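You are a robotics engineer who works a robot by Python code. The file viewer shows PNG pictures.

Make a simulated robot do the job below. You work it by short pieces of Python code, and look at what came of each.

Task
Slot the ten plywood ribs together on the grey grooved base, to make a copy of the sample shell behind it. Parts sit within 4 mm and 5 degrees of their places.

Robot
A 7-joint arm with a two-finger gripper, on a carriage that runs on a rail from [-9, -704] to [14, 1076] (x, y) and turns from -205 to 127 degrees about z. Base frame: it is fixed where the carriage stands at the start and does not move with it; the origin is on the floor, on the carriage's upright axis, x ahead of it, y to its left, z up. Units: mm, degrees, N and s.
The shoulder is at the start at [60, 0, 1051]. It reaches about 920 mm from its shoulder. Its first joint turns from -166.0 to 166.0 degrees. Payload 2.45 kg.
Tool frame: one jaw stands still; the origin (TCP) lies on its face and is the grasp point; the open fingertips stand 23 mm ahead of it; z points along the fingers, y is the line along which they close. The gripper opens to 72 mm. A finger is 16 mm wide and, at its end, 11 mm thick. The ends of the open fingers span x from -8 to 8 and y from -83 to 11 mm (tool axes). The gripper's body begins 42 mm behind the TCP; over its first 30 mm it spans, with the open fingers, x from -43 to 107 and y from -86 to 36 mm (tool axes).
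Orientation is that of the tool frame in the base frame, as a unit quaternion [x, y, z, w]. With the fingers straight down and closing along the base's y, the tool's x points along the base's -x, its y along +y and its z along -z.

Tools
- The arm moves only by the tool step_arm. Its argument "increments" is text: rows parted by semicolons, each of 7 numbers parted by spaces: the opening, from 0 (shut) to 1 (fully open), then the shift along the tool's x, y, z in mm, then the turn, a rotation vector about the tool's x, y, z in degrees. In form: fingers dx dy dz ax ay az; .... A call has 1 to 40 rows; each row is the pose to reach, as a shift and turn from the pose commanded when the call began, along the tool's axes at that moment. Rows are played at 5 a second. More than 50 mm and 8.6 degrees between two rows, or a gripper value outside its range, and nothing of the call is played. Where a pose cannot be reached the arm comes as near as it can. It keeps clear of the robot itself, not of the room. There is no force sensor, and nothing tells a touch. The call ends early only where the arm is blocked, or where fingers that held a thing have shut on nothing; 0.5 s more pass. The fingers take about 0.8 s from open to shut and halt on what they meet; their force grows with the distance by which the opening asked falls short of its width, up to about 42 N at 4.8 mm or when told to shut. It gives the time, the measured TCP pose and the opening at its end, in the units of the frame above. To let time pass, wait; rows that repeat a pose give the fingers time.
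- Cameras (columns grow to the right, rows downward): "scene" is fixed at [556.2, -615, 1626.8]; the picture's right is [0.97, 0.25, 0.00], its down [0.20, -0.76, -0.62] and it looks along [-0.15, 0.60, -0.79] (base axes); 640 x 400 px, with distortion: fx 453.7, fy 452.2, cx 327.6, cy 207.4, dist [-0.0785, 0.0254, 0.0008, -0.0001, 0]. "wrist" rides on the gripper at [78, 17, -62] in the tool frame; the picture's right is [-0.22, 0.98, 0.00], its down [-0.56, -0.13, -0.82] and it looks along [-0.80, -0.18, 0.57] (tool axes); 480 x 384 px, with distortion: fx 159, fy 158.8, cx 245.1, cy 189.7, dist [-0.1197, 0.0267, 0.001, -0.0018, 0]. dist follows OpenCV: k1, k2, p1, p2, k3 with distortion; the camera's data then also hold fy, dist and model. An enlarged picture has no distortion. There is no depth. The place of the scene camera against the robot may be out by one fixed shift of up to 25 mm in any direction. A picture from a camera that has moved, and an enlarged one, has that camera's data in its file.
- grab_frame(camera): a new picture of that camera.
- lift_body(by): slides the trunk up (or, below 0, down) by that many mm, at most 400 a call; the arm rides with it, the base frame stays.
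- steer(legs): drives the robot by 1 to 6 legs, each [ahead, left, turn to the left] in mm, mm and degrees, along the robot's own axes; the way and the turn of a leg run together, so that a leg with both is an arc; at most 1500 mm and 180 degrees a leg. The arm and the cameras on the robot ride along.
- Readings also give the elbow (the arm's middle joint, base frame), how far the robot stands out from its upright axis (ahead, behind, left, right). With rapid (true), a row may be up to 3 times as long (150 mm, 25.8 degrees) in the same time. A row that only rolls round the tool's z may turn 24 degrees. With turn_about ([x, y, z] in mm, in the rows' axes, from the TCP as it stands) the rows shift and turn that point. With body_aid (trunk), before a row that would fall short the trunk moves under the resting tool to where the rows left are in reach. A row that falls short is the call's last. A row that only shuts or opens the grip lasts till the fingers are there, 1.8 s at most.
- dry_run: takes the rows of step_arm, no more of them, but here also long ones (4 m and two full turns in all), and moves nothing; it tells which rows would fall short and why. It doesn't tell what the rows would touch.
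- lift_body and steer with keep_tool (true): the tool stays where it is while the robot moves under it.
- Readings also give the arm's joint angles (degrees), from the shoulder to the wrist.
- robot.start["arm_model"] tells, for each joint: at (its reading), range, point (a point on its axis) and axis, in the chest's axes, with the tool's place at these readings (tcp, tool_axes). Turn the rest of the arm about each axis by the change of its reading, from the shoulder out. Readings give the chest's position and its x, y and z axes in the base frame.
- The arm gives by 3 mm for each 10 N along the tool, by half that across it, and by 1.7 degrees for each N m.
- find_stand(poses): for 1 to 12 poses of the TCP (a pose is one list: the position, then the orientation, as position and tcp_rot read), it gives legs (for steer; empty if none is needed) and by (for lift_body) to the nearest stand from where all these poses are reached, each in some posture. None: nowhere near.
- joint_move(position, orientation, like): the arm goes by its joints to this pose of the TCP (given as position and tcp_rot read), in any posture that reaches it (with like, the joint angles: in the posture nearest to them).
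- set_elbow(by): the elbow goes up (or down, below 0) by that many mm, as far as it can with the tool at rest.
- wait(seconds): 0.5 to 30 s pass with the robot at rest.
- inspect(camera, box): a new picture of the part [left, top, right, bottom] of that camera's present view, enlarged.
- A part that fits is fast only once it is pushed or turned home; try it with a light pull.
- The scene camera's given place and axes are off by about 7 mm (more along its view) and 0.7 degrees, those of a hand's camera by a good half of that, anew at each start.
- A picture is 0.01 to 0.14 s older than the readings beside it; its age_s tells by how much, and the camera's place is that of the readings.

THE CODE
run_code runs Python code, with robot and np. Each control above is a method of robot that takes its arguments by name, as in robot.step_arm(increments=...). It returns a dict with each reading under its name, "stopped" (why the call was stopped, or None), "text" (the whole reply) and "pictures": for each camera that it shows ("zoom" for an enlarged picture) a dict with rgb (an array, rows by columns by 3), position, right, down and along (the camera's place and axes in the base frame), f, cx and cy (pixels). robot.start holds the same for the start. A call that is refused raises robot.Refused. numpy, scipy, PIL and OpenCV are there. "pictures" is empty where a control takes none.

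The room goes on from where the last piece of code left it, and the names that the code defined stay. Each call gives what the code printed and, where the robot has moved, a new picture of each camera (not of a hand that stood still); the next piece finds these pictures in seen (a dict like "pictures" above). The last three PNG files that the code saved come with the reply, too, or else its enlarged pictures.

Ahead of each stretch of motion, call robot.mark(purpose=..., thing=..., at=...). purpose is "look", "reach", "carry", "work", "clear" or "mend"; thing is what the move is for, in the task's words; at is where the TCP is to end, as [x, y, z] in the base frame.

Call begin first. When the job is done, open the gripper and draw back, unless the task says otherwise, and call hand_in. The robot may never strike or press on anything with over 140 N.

Request:
begin()

```text
The code runs in /workdir/runs/start0.
clock: 0.0
position: [393.8, 7.6, 1230.5]
tcp_rot: [0.0, 1.0, 0.001, 0.0]
gripper_width: 72.0
joint angles: [12.7, -3.9, 13.1, 108.8, -25.3, 89.2, -26.1]
elbow: [72.8, 2.2, 1459.9]
trunk travel left (down, up): [-534.0, 56.0]
robot x, y, heading: [-1.8, 2.4, -0.0]
stands out: [454.0, 228.0, 1288.0, 915.0]
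chest position: [-0.4, 0.6, 1051.0]
chest axes: [[1.0, 0.0, 0.0], [0.0, 1.0, 0.0], [0.0, 0.0, 1.0]]
at 0 s; pictures: scene, wrist
```

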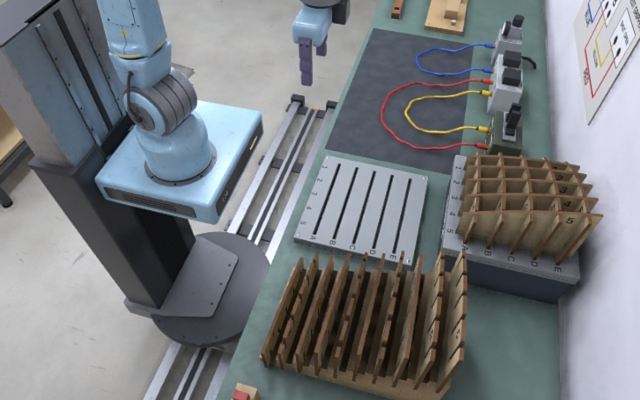

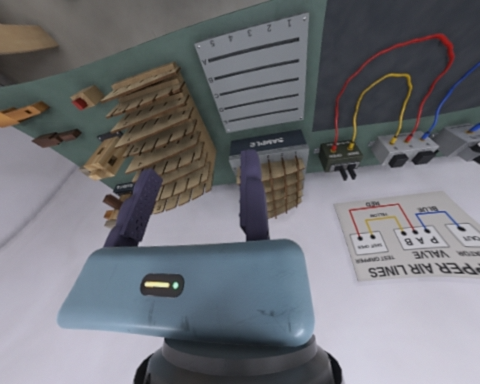

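```python
print({k:v for k,v in robot.start.items() if k not in ('pictures',)})
for c,p in robot.start['pictures'].items():
    print(c,{k:v for k,v in p.items() if k!='rgb'})
from PIL import Image
Z={}
def zoom(cam,box,name):
    r=robot.inspect(camera=cam,box=box)
    p=r['pictures']['zoom']; Z[name]=p
    Image.fromarray(p['rgb']).save(name+'.png')
    print(name,p['rgb'].shape,{k:v for k,v in p.items() if k!='rgb'})
    return p
zoom('scene',[280,140,440,280],'zb');zoom('scene',[430,135,620,305],'zs');zoom('scene',[250,235,480,400],'zr');
```

```text
{'stopped': None, 'text': 'clock: 0.0\nposition: [393.8, 7.6, 1230.5]\ntcp_rot: [0.0, 1.0, 0.001, 0.0]\ngripper_width: 72.0\njoint angles: [12.7, -3.9, 13.1, 108.8, -25.3, 89.2, -26.1]\nelbow: [72.8, 2.2, 1459.9]\ntrunk travel left (down, up): [-534.0, 56.0]\nrobot x, y, heading: [-1.8, 2.4, -0.0]\nstands out: [454.0, 228.0, 1288.0, 915.0]\nchest position: [-0.4, 0.6, 1051.0]\nchest axes: [[1.0, 0.0, 0.0], [0.0, 1.0, 0.0], [0.0, 0.0, 1.0]]', 'clock': 0.0, 'position': [393.8, 7.6, 1230.5], 'tcp_rot': [0.0, 1.0, 0.001, 0.0], 'gripper_width': 72.0, 'joint angles': [12.7, -3.9, 13.1, 108.8, -25.3, 89.2, -26.1], 'elbow': [72.8, 2.2, 1459.9], 'trunk travel left (down, up)': [-534.0, 56.0], 'robot x, y, heading': [-1.8, 2.4, -0.0], 'stands out': [454.0, 228.0, 1288.0, 915.0], 'chest position': [-0.4, 0.6, 1051.0], 'chest axes': [[1.0, 0.0, 0.0], [0.0, 1.0, 0.0], [0.0, 0.0, 1.0]], 'arm_model': {'at': [12.67, -3.87, 13.06, 108.82, -25.33, 89.24, -26.11], 'range': [[-164.0, 164.0], [-84.0, 118.0], [-147.0, 147.0], [2.0, 147.0], [-164.0, 164.0], [-164.0, 164.0], [-172.0, 172.0]], 'point': [[60.0, 0.0, -168.4], [60.0, 0.0, 0.0], [52.0, 1.8, 121.5], [71.5, 6.3, 407.5], [181.6, 7.1, 417.5], [394.4, 7.6, 360.3], [394.4, 7.7, 290.3]],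 'axis': [[0.0, 0.0, -1.0], [0.2193, 0.9757, 0.0], [-0.0659, 0.0148, 0.9977], [-0.0063, 0.9999, -0.0153], [0.9657, 0.0021, -0.2596], [0.382, 0.7776, -0.4995], [0.0005, 0.0007, -1.0]], 'slides': [False, False, False, False, False, False, False], 'tcp': [394.5, 7.7, 178.7], 'tool_axes': [[-1.0, 0.0008, -0.0005], [0.0008, 1.0, 0.0007], [0.0005, 0.0007, -1.0]]}}
scene {'position': array([ 556.2, -615. , 1626.8]), 'right': array([0.9689, 0.2476, 0.    ]), 'down': array([ 0.1951, -0.7637, -0.6153]), 'along': array([-0.1523,  0.5962, -0.7883]), 'f': 453.7, 'cx': 327.6, 'cy': 207.4, 'fy': 452.2, 'dist': array([-0.0785,  0.0254,  0.0008, -0.0001,  0.    ]), 'model': 'radial', 'age_s': 0.113}
wrist {'position': array([ 314.9,   24.4, 1293.6]), 'right': array([2.18e-01, 9.76e-01, 4.00e-04]), 'down': array([ 0.5589, -0.1251,  0.8198]), 'along': array([ 0.8001, -0.1785, -0.5727]), 'f': 159.0, 'cx': 245.1, 'cy': 189.7, 'fy': 158.8, 'dist': array([-0.1197,  0.0267,  0.001 , -0.0018,  0.    ]), 'model': 'radial', 'age_s': 0.109}
zb (397, 640, 3) {'position': array([ 556.2, -615. , 1626.8]), 'right': array([0.9689, 0.2476, 0.    ]), 'down': array([ 0.1951, -0.7637, -0.6153]), 'along': array([-0.1523,  0.5962, -0.7883]), 'f': 1272.8, 'cx': 228.1, 'cy': 191.1, 'age_s': 0.113}
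zs (397, 640, 3) {'position': array([ 556.2, -615. , 1626.8]), 'right': array([0.9689, 0.2476, 0.    ]), 'down': array([ 0.1951, -0.7637, -0.6153]), 'along': array([-0.1523,  0.5962, -0.7883]), 'f': 1021.5, 'cx': -136.1, 'cy': 169.3, 'age_s': 0.113}
zr (397, 640, 3) {'position': array([ 556.2, -615. , 1626.8]), 'right': array([0.9689, 0.2476, 0.    ]), 'down': array([ 0.1951, -0.7637, -0.6153]), 'along': array([-0.1523,  0.5962, -0.7883]), 'f': 1061.5, 'cx': 229.9, 'cy': -64.9, 'age_s': 0.113}
at 0 s; pictures: zb.png, zs.png, zr.png
```

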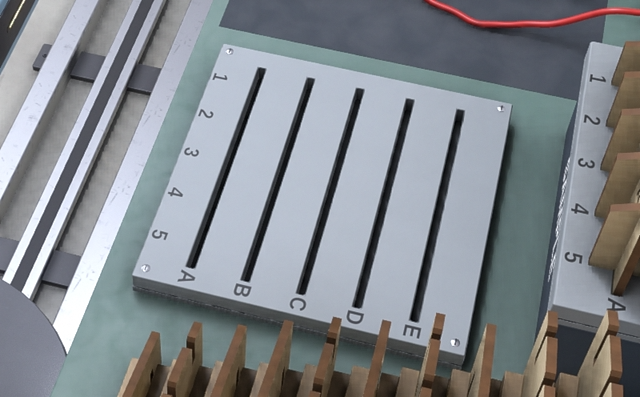

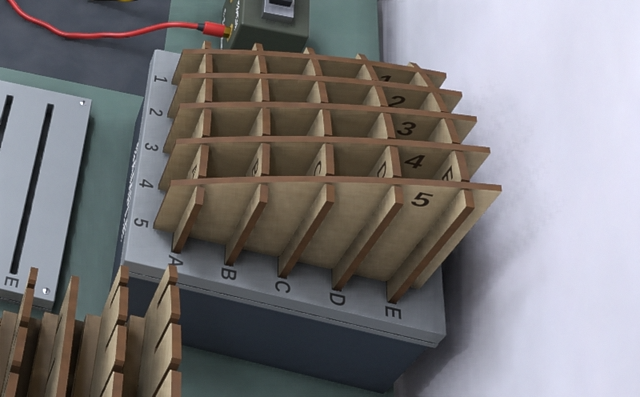

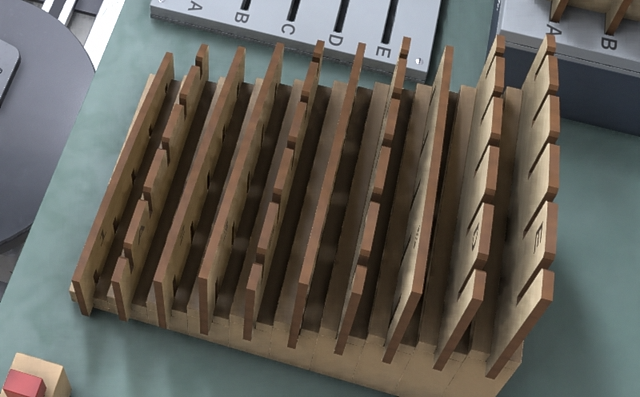

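```python
zoom('wrist',[90,50,230,220],'wr');zoom('wrist',[185,5,325,140],'wb');zoom('wrist',[220,125,320,225],'ws');
```

```text
wr (384, 480, 3) {'position': array([ 314.9,   24.4, 1293.6]), 'right': array([2.18e-01, 9.76e-01, 4.00e-04]), 'down': array([ 0.5589, -0.1251,  0.8198]), 'along': array([ 0.8001, -0.1785, -0.5727]), 'f': 313.0, 'cx': 429.9, 'cy': 317.8, 'age_s': 0.109}
wb (384, 480, 3) {'position': array([ 314.9,   24.4, 1293.6]), 'right': array([2.18e-01, 9.76e-01, 4.00e-04]), 'down': array([ 0.5589, -0.1251,  0.8198]), 'along': array([ 0.8001, -0.1785, -0.5727]), 'f': 370.6, 'cx': 211.0, 'cy': 501.3, 'age_s': 0.109}
ws (384, 480, 3) {'position': array([ 314.9,   24.4, 1293.6]), 'right': array([2.18e-01, 9.76e-01, 4.00e-04]), 'down': array([ 0.5589, -0.1251,  0.8198]), 'along': array([ 0.8001, -0.1785, -0.5727]), 'f': 583.1, 'cx': 142.2, 'cy': 250.0, 'age_s': 0.109}
at 0 s; pictures: wr.png, wb.png, ws.png
```

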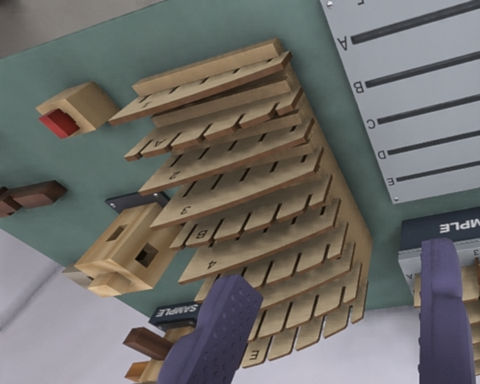

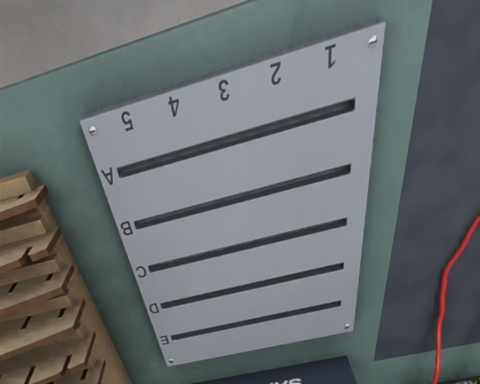

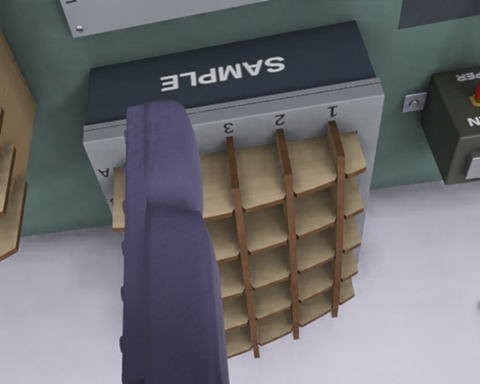

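```python
import cv2, pickle
from scipy.spatial.transform import Rotation as Rot
def grabzoom(cam,box):
    return robot.inspect(camera=cam,box=[int(b) for b in box])['pictures']['zoom']
def mosaic(cam,region,step,F):
    l,t,r,b=region; W,H=step
    nx=max(1,int(np.ceil((r-l-W)/(W*0.85)))+1); ny=max(1,int(np.ceil((b-t-H)/(H*0.85)))+1)
    ps=[]
    for y in np.linspace(t,b-H,ny):
        for x in np.linspace(l,r-W,nx):
            ps.append(grabzoom(cam,[x,y,x+W,y+H]))
    ext=np.array([[(0-p['cx'])/p['f'],(0-p['cy'])/p['f'],(p['rgb'].shape[1]-1-p['cx'])/p['f'],(p['rgb'].shape[0]-1-p['cy'])/p['f']] for p in ps])
    x0,y0=ext[:,0].min(),ext[:,1].min(); x1,y1=ext[:,2].max(),ext[:,3].max()
    cx,cy=-x0*F,-y0*F; Wm,Hm=int((x1-x0)*F),int((y1-y0)*F)
    acc=np.zeros((Hm,Wm,3),np.float32); wt=np.zeros((Hm,Wm),np.float32)
    for p in ps:
        s=F/p['f']; M=np.array([[s,0,cx-s*p['cx']],[0,s,cy-s*p['cy']]])
        h,w=p['rgb'].shape[:2]
        ww=np.minimum.outer(np.minimum(np.arange(h),np.arange(h)[::-1]),np.minimum(np.arange(w),np.arange(w)[::-1])).astype(np.float32)
        ww=np.clip(ww-1,0,30)
        wi=cv2.warpAffine(ww,M,(Wm,Hm))
        acc+=cv2.warpAffine(p['rgb'].astype(np.float32),M,(Wm,Hm),flags=cv2.INTER_CUBIC)*wi[...,None]; wt+=wi
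    out={k:ps[0][k] for k in('position','right','down','along')}
    out.update(rgb=np.clip(acc/np.maximum(wt,1e-6)[...,None],0,255).astype(np.uint8),f=F,cx=cx,cy=cy)
    print(len(ps),[round(p['f']) for p in ps],out['rgb'].shape)
    return out
S0=mosaic('scene',[250,135,625,400],(104,65),2700)
Image.fromarray(S0['rgb']).save('S0.png')
W0=mosaic('wrist',[85,0,330,230],(75,60),900)
Image.fromarray(W0['rgb']).save('W0.png')
pickle.dump((S0,W0),open('m0.pkl','wb'))
```

```text
25 [2745, 2741, 2723, 2682, 2608, 2752, 2748, 2734, 2691, 2620, 2741, 2737, 2716, 2680, 2606, 2716, 2705, 2673, 2638, 2591, 2673, 2662, 2624, 2584, 2546] (1647, 2325, 3)
20 [817, 779, 774, 766, 801, 785, 823, 786, 809, 865, 915, 876, 823, 929, 986, 952, 836, 945, 1001, 968] (1520, 1645, 3)
at 0 s; pictures: W0.png
```

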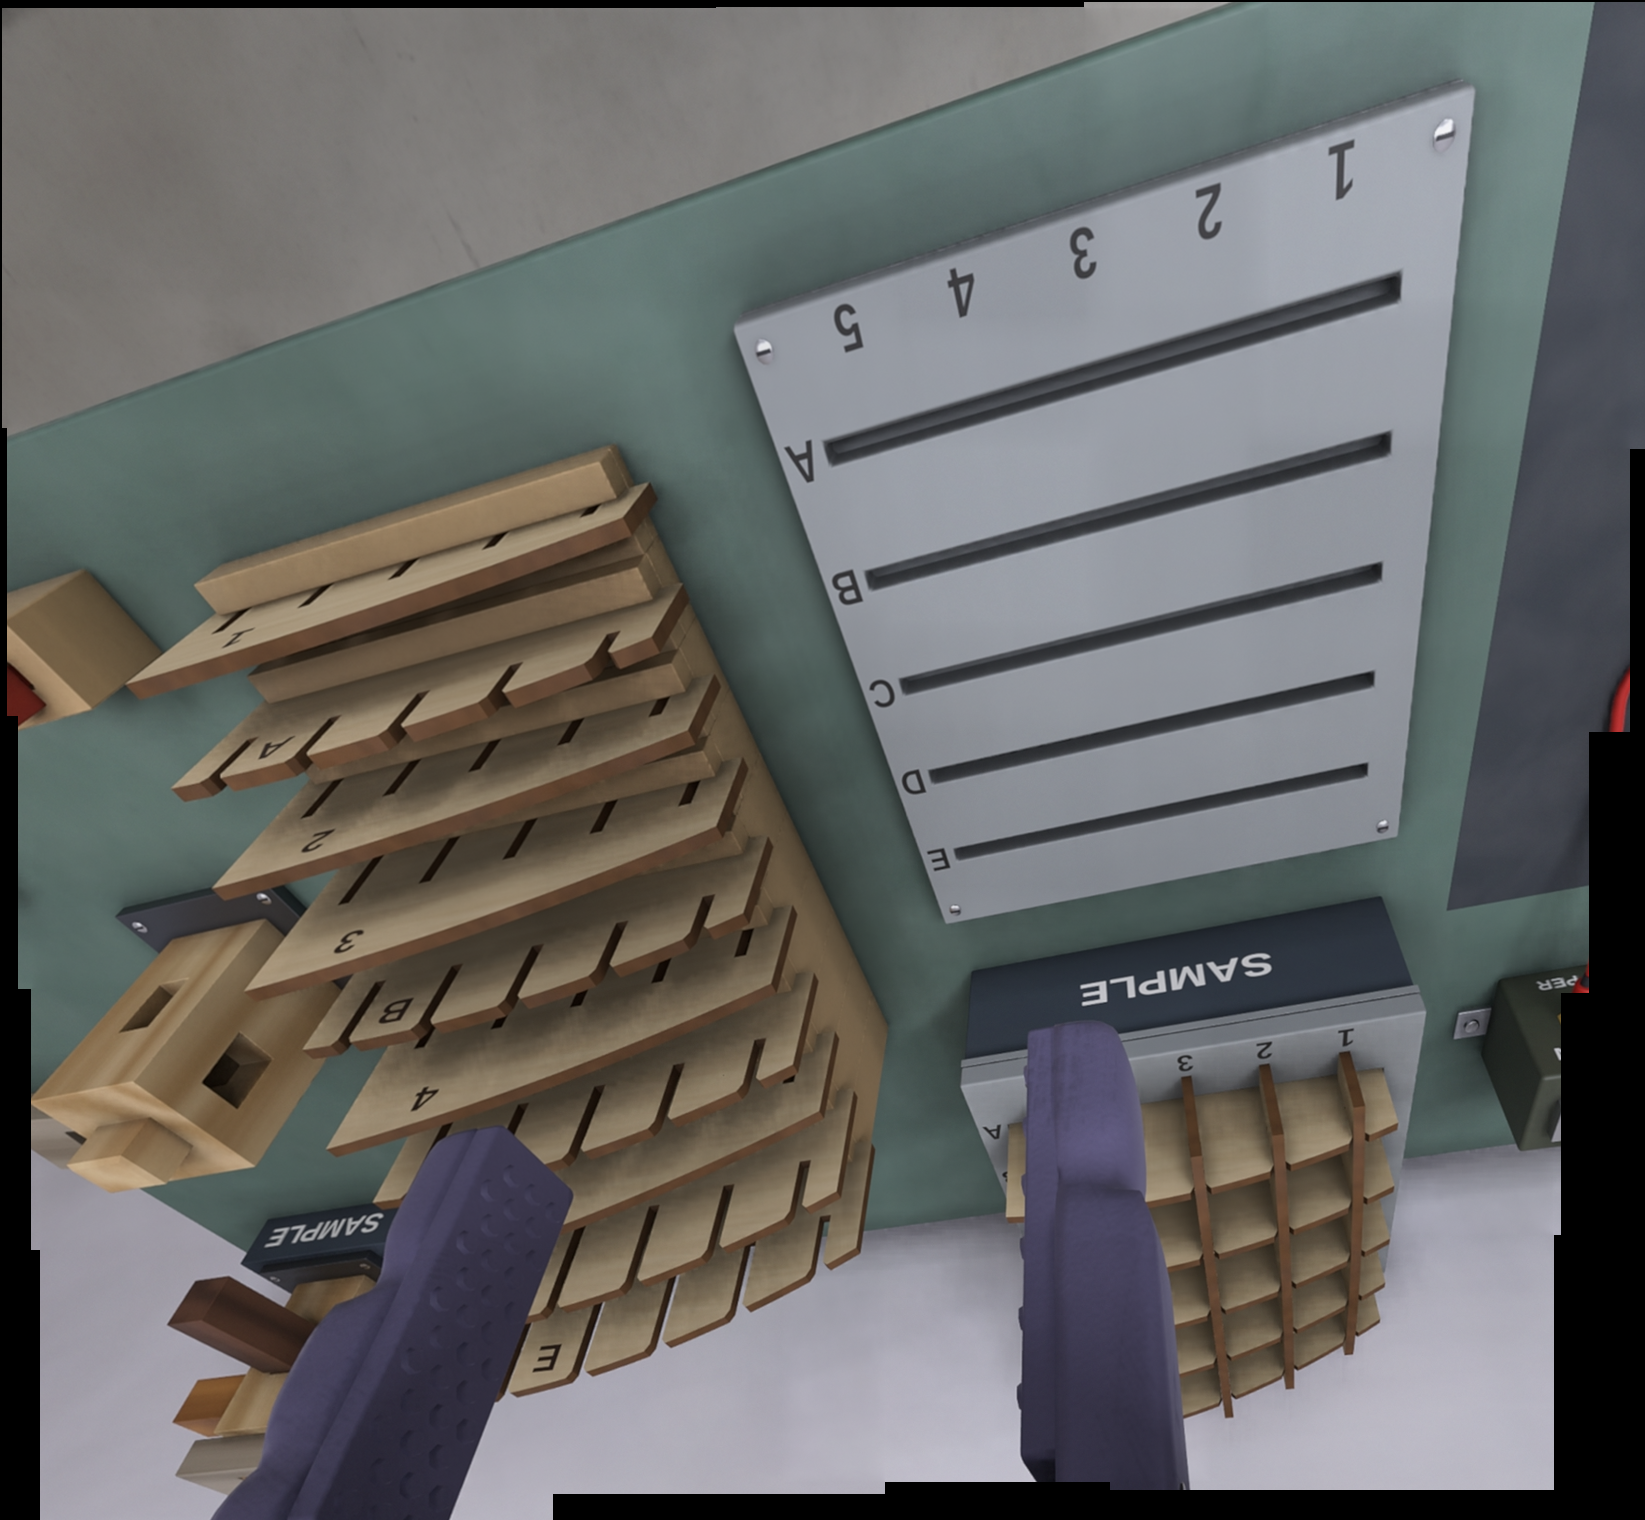

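View /workdir/runs/start0/S0.png

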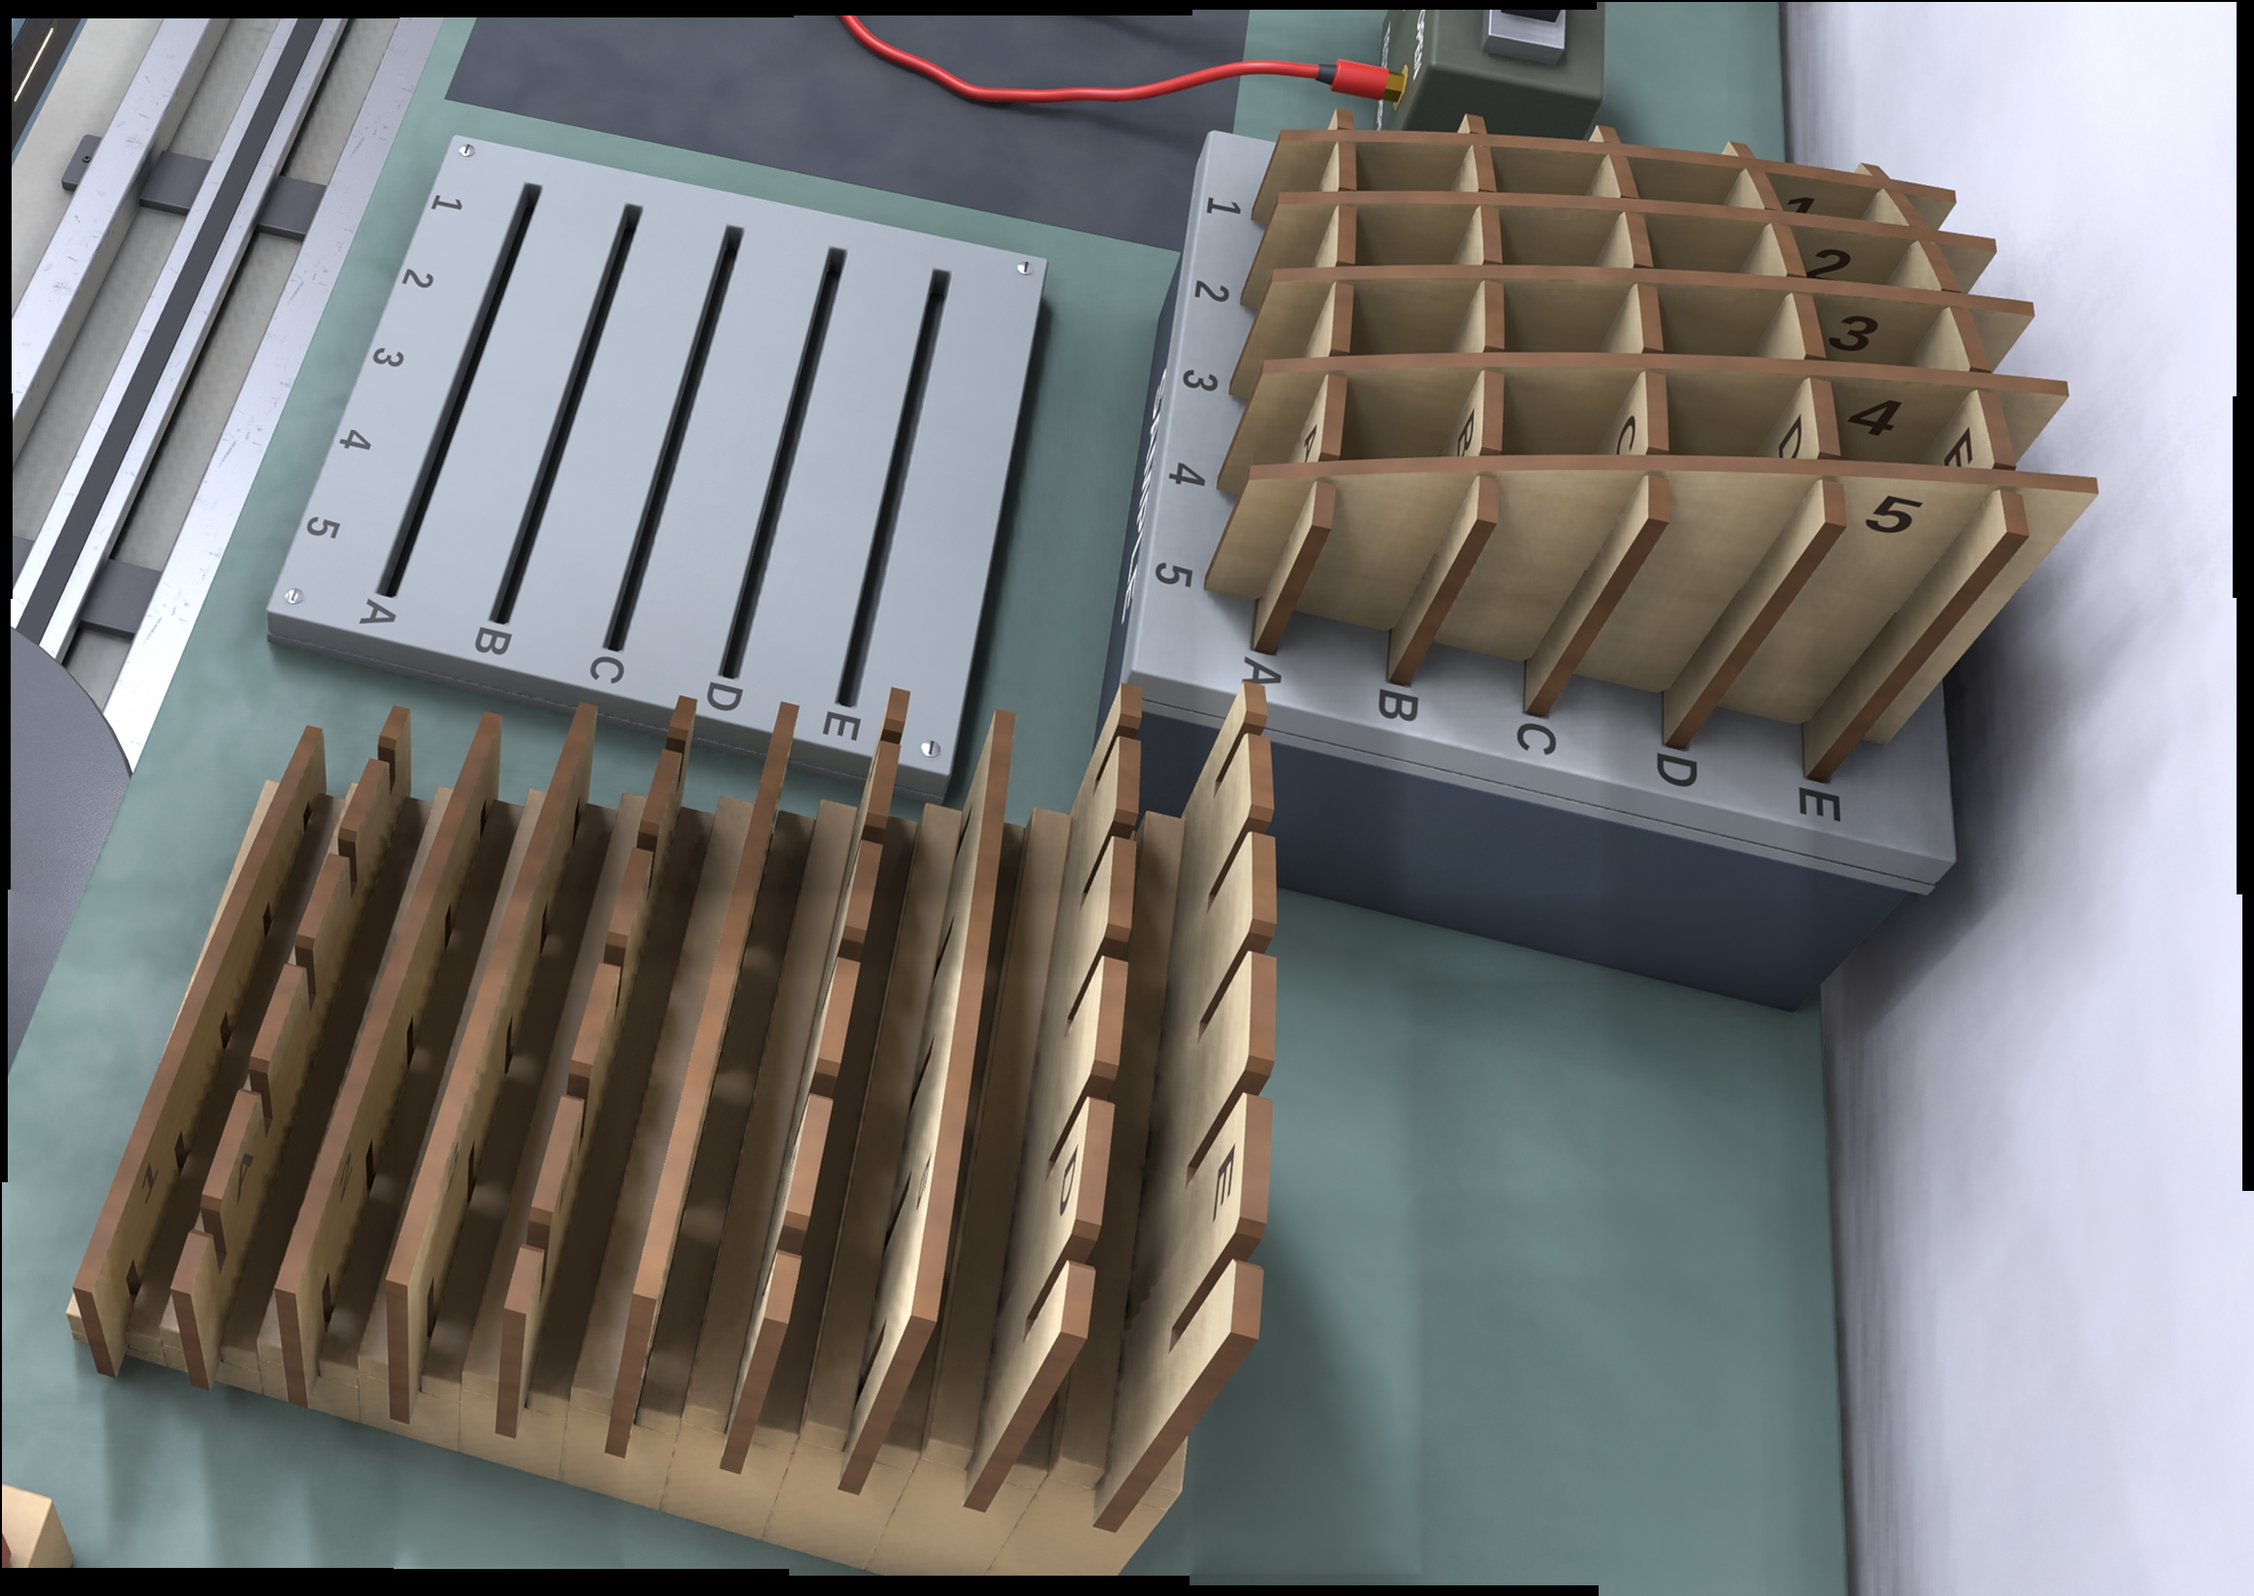

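```python
np.set_printoptions(precision=2,suppress=True,linewidth=160)
def camR(p):
    R=np.array([p['right'],p['down'],p['along']],float).T
    u,s,vt=np.linalg.svd(R); return u@vt
def ray(p,uv):
    d=camR(p)@np.array([(uv[0]-p['cx'])/p['f'],(uv[1]-p['cy'])/p['f'],1.0]); return np.array(p['position'],float),d/np.linalg.norm(d)
def proj(p,X):
    X=np.atleast_2d(X); c=(X-p['position'])@camR(p)
    return np.c_[c[:,0]/c[:,2]*p['f']+p['cx'],c[:,1]/c[:,2]*p['f']+p['cy']]
def tri(obs):
    A=np.zeros((3,3));b=np.zeros(3);rs=[ray(p,uv) for p,uv in obs]
    for o,d in rs:
        M=np.eye(3)-np.outer(d,d);A+=M;b+=M@o
    X=np.linalg.solve(A,b)
    return X,[round(float(np.linalg.norm(np.cross(X-o,d))),2) for o,d in rs]
def onz(p,uv,z):
    o,d=ray(p,uv); return o+d*(z-o[2])/d[2]
k=2325/2293
pairs={'s1A':((474,152),(1443,133)),'s1E':((1043,272),(1383,826)),'s5A':((298,606),(764,350)),'s5E':((946,761),(955,909)),
'gA1':((542,187),(1402,285)),'gA5':((392,606),(826,452)),'gE1':((958,275),(1367,769)),'gE5':((861,717),(956,854)),
'mat':((1199,256),(1448,909)),'samp':((1228,132),(1425,1010)),
'r1lo':((320,740),(628,525)),'r1hi':((84,1311),(131,690)),'Alo':((408,719),(654,644)),'Ahi':((184,1313),(179,795)),
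'r2lo':((501,726),(689,730)),'r2hi':((290,1313),(218,893)),'r3lo':((598,716),(724,826)),'r3hi':((403,1304),(250,995)),
'Blo':((700,709),(749,924)),'Bhi':((524,1333),(308,1053)),'r4lo':((803,715),(776,987)),'r4hi':((656,1319),(330,1152)),
'Clo':((916,701),(794,1074)),'r5lo':((1023,723),(824,1114)),'Dlo':((1151,697),(840,1200)),'Elo':((1276,694),(858,1251))}
for n,(a,b) in pairs.items():
    print(n,*tri([(S0,np.array(a)*k),(W0,b)]))
```

```text
s1A [369.1  138.35 832.51] [4.39, 4.39]
s1E [606.06 135.7  830.51] [6.27, 6.27]
s5A [365.78 -98.77 832.62] [6.05, 6.05]
s5E [ 602.16 -101.94  831.7 ] [7.3, 7.3]
gA1 [401.11 128.49 830.69] [5.16, 5.16]
gA5 [398.05 -88.99 831.05] [5.88, 5.88]
gE1 [573.39 125.81 829.94] [6.17, 6.17]
gE5 [570.57 -91.19 830.74] [7.05, 7.05]
mat [669.81 175.85 820.09] [10.88, 10.88]
samp [659.13 142.54 917.66] [6.49, 6.49]
r1lo [ 395.6  -166.79  859.88] [6.37, 6.37]
r1hi [ 392.64 -382.26  895.43] [6.78, 6.78]
Alo [ 426.91 -167.62  887.34] [6.3, 6.3]
Ahi [ 424.43 -382.64  917.48] [7.29, 7.29]
r2lo [ 457.34 -167.6   895.36] [5.6, 5.6]
r2hi [ 455.56 -383.27  941.19] [7.15, 7.15]
r3lo [ 489.39 -166.26  913.16] [6.72, 6.72]
r3hi [ 486.92 -383.62  970.76] [7.34, 7.34]
Blo [ 522.32 -168.41  935.14] [8.15, 8.15]
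Bhi [ 518.26 -383.99  974.16] [7.59, 7.59]
r4lo [ 552.57 -168.05  943.14] [7.37, 7.37]
r4hi [ 549.64 -384.76 1008.46] [7.51, 7.51]
Clo [ 584.43 -170.26  968.07] [8.04, 8.04]
r5lo [ 615.57 -168.67  966.21] [7.84, 7.84]
Dlo [ 647.45 -170.08  996.7 ] [8.97, 8.97]
Elo [ 677.98 -170.06 1009.4 ] [7.84, 7.84]
at 0 s; pictures: none, as the robot has not moved
```

```python
SG0=mosaic('scene',[270,0,374,100],(104,65),2700)
Image.fromarray(SG0['rgb']).resize((SG0['rgb'].shape[1]*2,SG0['rgb'].shape[0]*2),Image.BICUBIC).save('SG0.png')
WG0=mosaic('wrist',[90,135,300,260],(75,60),900)
Image.fromarray(WG0['rgb']).save('WG0.png')
R0={k:v for k,v in robot.start.items() if k!='pictures'}
r=robot.grab_frame(camera='wrist'); print(r['text']); print({k:v for k,v in r['pictures']['wrist'].items() if k!='rgb'})
```

```text
2 [2652, 2687] (615, 650, 3)
12 [835, 923, 982, 986, 846, 935, 993, 996, 831, 915, 971, 973] (826, 1311, 3)
taken
{'position': array([ 314.9,   24.4, 1293.6]), 'right': array([0.22, 0.98, 0.  ]), 'down': array([ 0.56, -0.13,  0.82]), 'along': array([ 0.8 , -0.18, -0.57]), 'f': 159.0, 'cx': 245.1, 'cy': 189.7, 'fy': 158.8, 'dist': array([-0.12,  0.03,  0.  , -0.  ,  0.  ]), 'model': 'radial', 'age_s': 0.109}
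at 0 s; pictures: SG0.png, WG0.png
```

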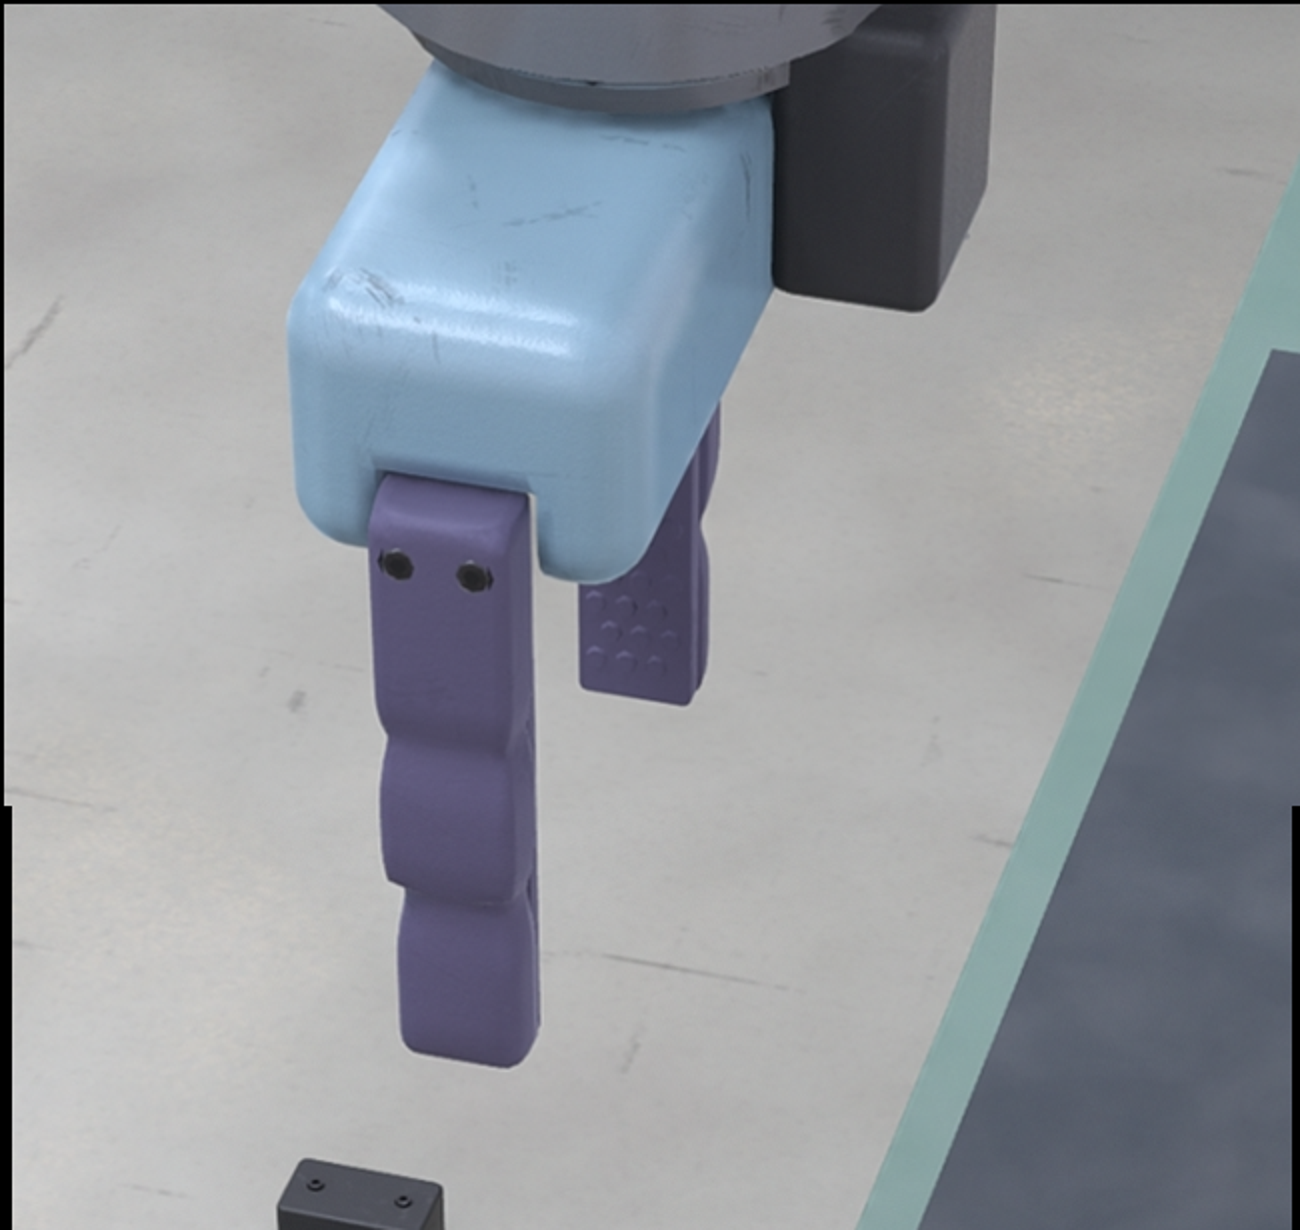

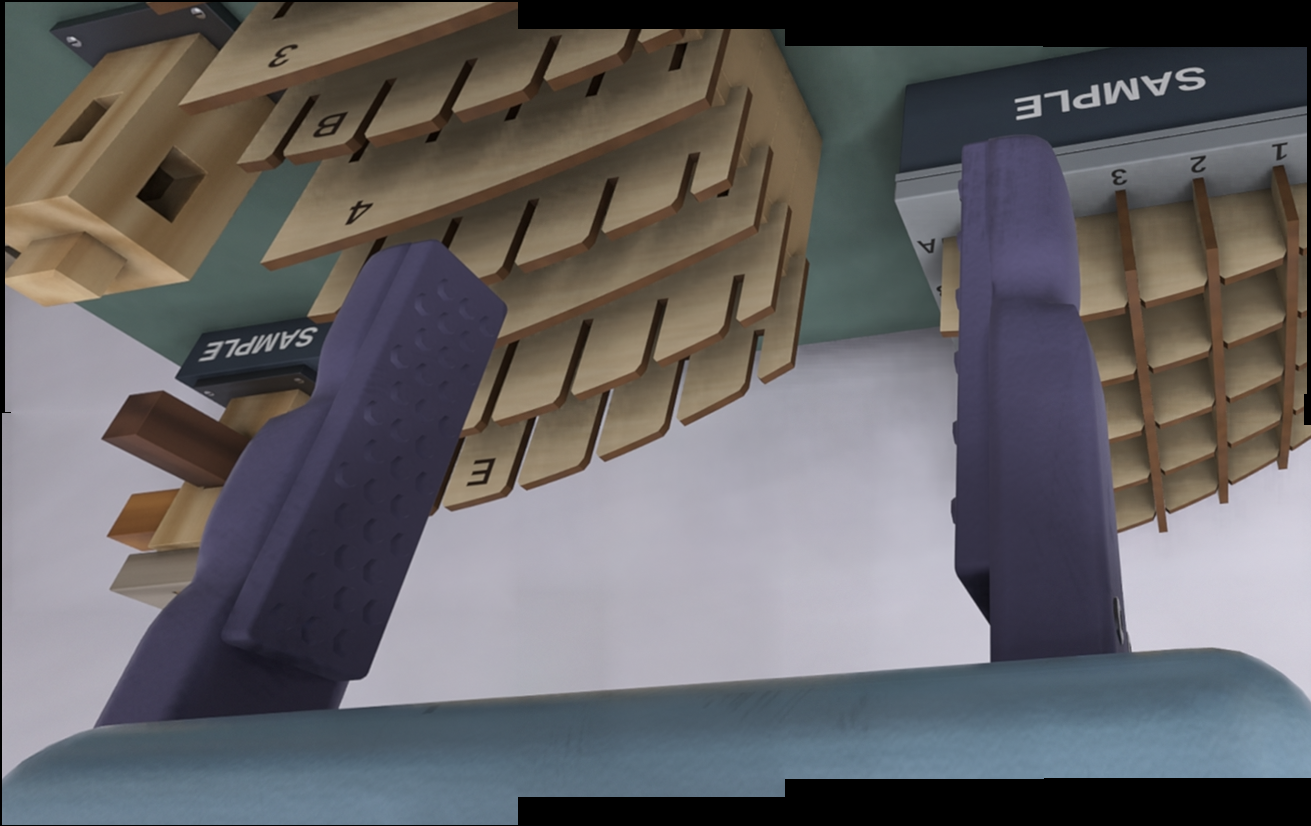

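```python
def pose_of(r): return np.array(r['position'],float),Rot.from_quat(r['tcp_rot']).as_matrix()
p0,Rm0=pose_of(R0)
F=np.array([[8,0,23],[-8,0,23],[8,11,23],[8,-72,23],[-8,-72,23],[8,-83,23],[-8,-83,23],[8,0,-23],[8,-72,-23],[-8,-72,-23]],float)
Xw=F@Rm0.T+p0
print(np.c_[F,proj(SG0,Xw)*2,proj(WG0,Xw)])
print('cam in tool',Rm0.T@(W0['position']-p0)); 
np.set_printoptions(precision=4); print(Rm0.T@camR(W0)); np.set_printoptions(precision=2)
```

```text
[[   8.      0.     23.    637.5   661.84  978.48  126.96]
 [  -8.      0.     23.    752.65  678.83 1005.05  218.06]
 [   8.     11.     23.    658.25  616.53 1068.6   111.15]
 [   8.    -72.     23.    491.88  979.78  460.75  217.84]
 [  -8.    -72.     23.    613.73  998.97  533.95  291.56]
 [   8.    -83.     23.    468.01 1031.89  391.17  230.06]
 [  -8.    -83.     23.    590.96 1051.45  469.83  301.56]
 [   8.      0.    -23.    633.05  343.56  975.25  461.62]
 [   8.    -72.    -23.    478.98  658.29  315.42  532.26]
 [  -8.    -72.    -23.    607.63  677.35  423.56  586.76]]
cam in tool [ 78.9   16.93 -63.07]
[[-0.218  -0.5589 -0.8001]
 [ 0.976  -0.1235 -0.1796]
 [ 0.0016 -0.82    0.5723]]
at 0 s; pictures: none, as the robot has not moved
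```

```python
from scipy.spatial.transform import Slerp
RD=np.diag([-1.,1,-1])
def Ryaw(deg): return Rot.from_euler('z',deg,degrees=True).as_matrix()@RD
CMD={'p':p0.copy(),'R':Rm0.copy(),'g':1.0}
LOG=[]
def rows_txt(poses):
    out=[]
    for p,R,g in poses:
        d=CMD['R'].T@(np.array(p,float)-CMD['p']); a=Rot.from_matrix(CMD['R'].T@R).as_rotvec(degrees=True)
        out.append('%.4f %.3f %.3f %.3f %.4f %.4f %.4f'%(g,*d,*a))
    return '; '.join(out)
def dry(poses):
    r=robot.dry_run(increments=rows_txt(poses)); print(r['text']); return r
dry([((425,-275,1000),Ryaw(-90),.25),((425,-275,910),Ryaw(-90),.25),((425,-275,990),Ryaw(-90),.25),((400,20,960),Ryaw(-90),.25),((400,20,870),Ryaw(-90),.25),
     ((500,-100,1100),Ryaw(-90),.25),((677,-275,1100),Ryaw(-90),.25),((677,-275,1050),Ryaw(-90),.25),((677,-275,1150),Ryaw(-90),.25),((572,20,1100),Ryaw(-90),.25),((572,20,940),Ryaw(-90),.25),
     ((394,-275,1000),Ryaw(-90),.25),((394,-275,880),Ryaw(-90),.25),((440,-100,1050),Ryaw(-45),.25),((485,105,1000),Ryaw(0),.25),((485,105,880),Ryaw(0),.25),((485,-70,930),Ryaw(0),.25)])
q=Rot.from_matrix(Ryaw(-90)).as_quat().tolist()
print(robot.find_stand(poses=[[677,-275,1150]+q,[400,20,870]+q,[394,-275,880]+q,[485,105,880,0,1,0,0]])['text'])
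```

```text
every row is in reach
legs: [[-1.9, -150.0, 0.0]]
by: 0.0
at 0 s; pictures: scene, wrist
```

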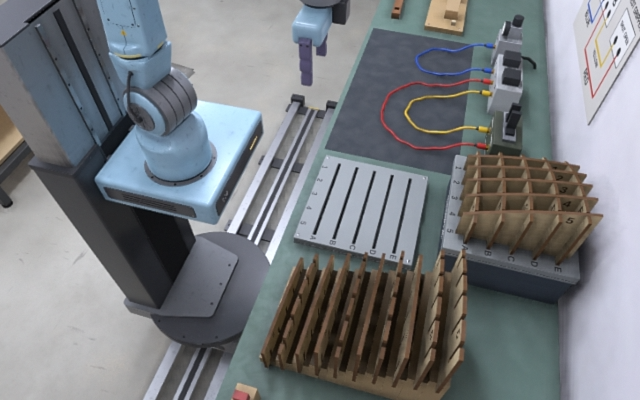

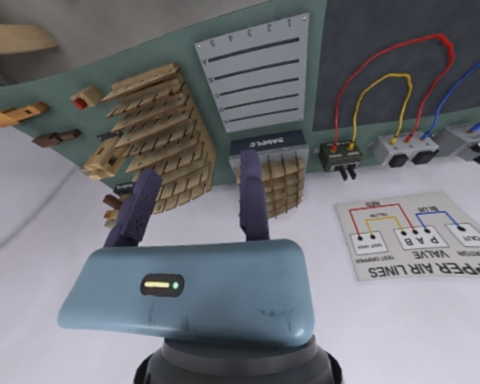

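```python
robot.mark(purpose='reach',thing='plywood rib A',at=[428,-275,905])
r=robot.steer(legs=[[-1.8,-140,0]]); print(r['text'])
R1={k:v for k,v in r.items() if k!='pictures'}
p1,Rm1=pose_of(R1)
W1=mosaic('wrist',[125,0,390,240],(75,60),900)
Image.fromarray(W1['rgb']).save('W1.png')
print('cam in tool',Rm1.T@(W1['position']-p1)); 
np.set_printoptions(precision=4); print(Rm1.T@camR(W1)); np.set_printoptions(precision=2)
```

```text
clock: 1.7
position: [392.5, -131.3, 1229.3]
tcp_rot: [0.001, 1.0, 0.001, 0.0]
gripper_width: 72.0
joint angles: [12.7, -3.9, 13.1, 108.8, -25.3, 89.2, -26.1]
elbow: [71.8, -134.0, 1459.6]
trunk travel left (down, up): [-534.0, 56.0]
robot x, y, heading: [0.7, -136.5, -0.1]
stands out: [454.0, 228.0, 1427.0, 776.0]
chest position: [-1.2, -137.7, 1051.8]
chest axes: [[1.0, -0.0017, 0.0], [0.0017, 1.0, -0.0002], [0.0, 0.0002, 1.0]]
20 [786, 778, 766, 800, 784, 823, 793, 776, 858, 920, 891, 807, 905, 988, 964, 835, 910, 993, 968, 841] (1583, 1772, 3)
cam in tool [ 77.73  16.67 -64.47]
[[-0.2167 -0.5603 -0.7994]
 [ 0.9762 -0.1219 -0.1792]
 [ 0.003  -0.8193  0.5734]]
at 2 s; pictures: scene, wrist, W1.png
```

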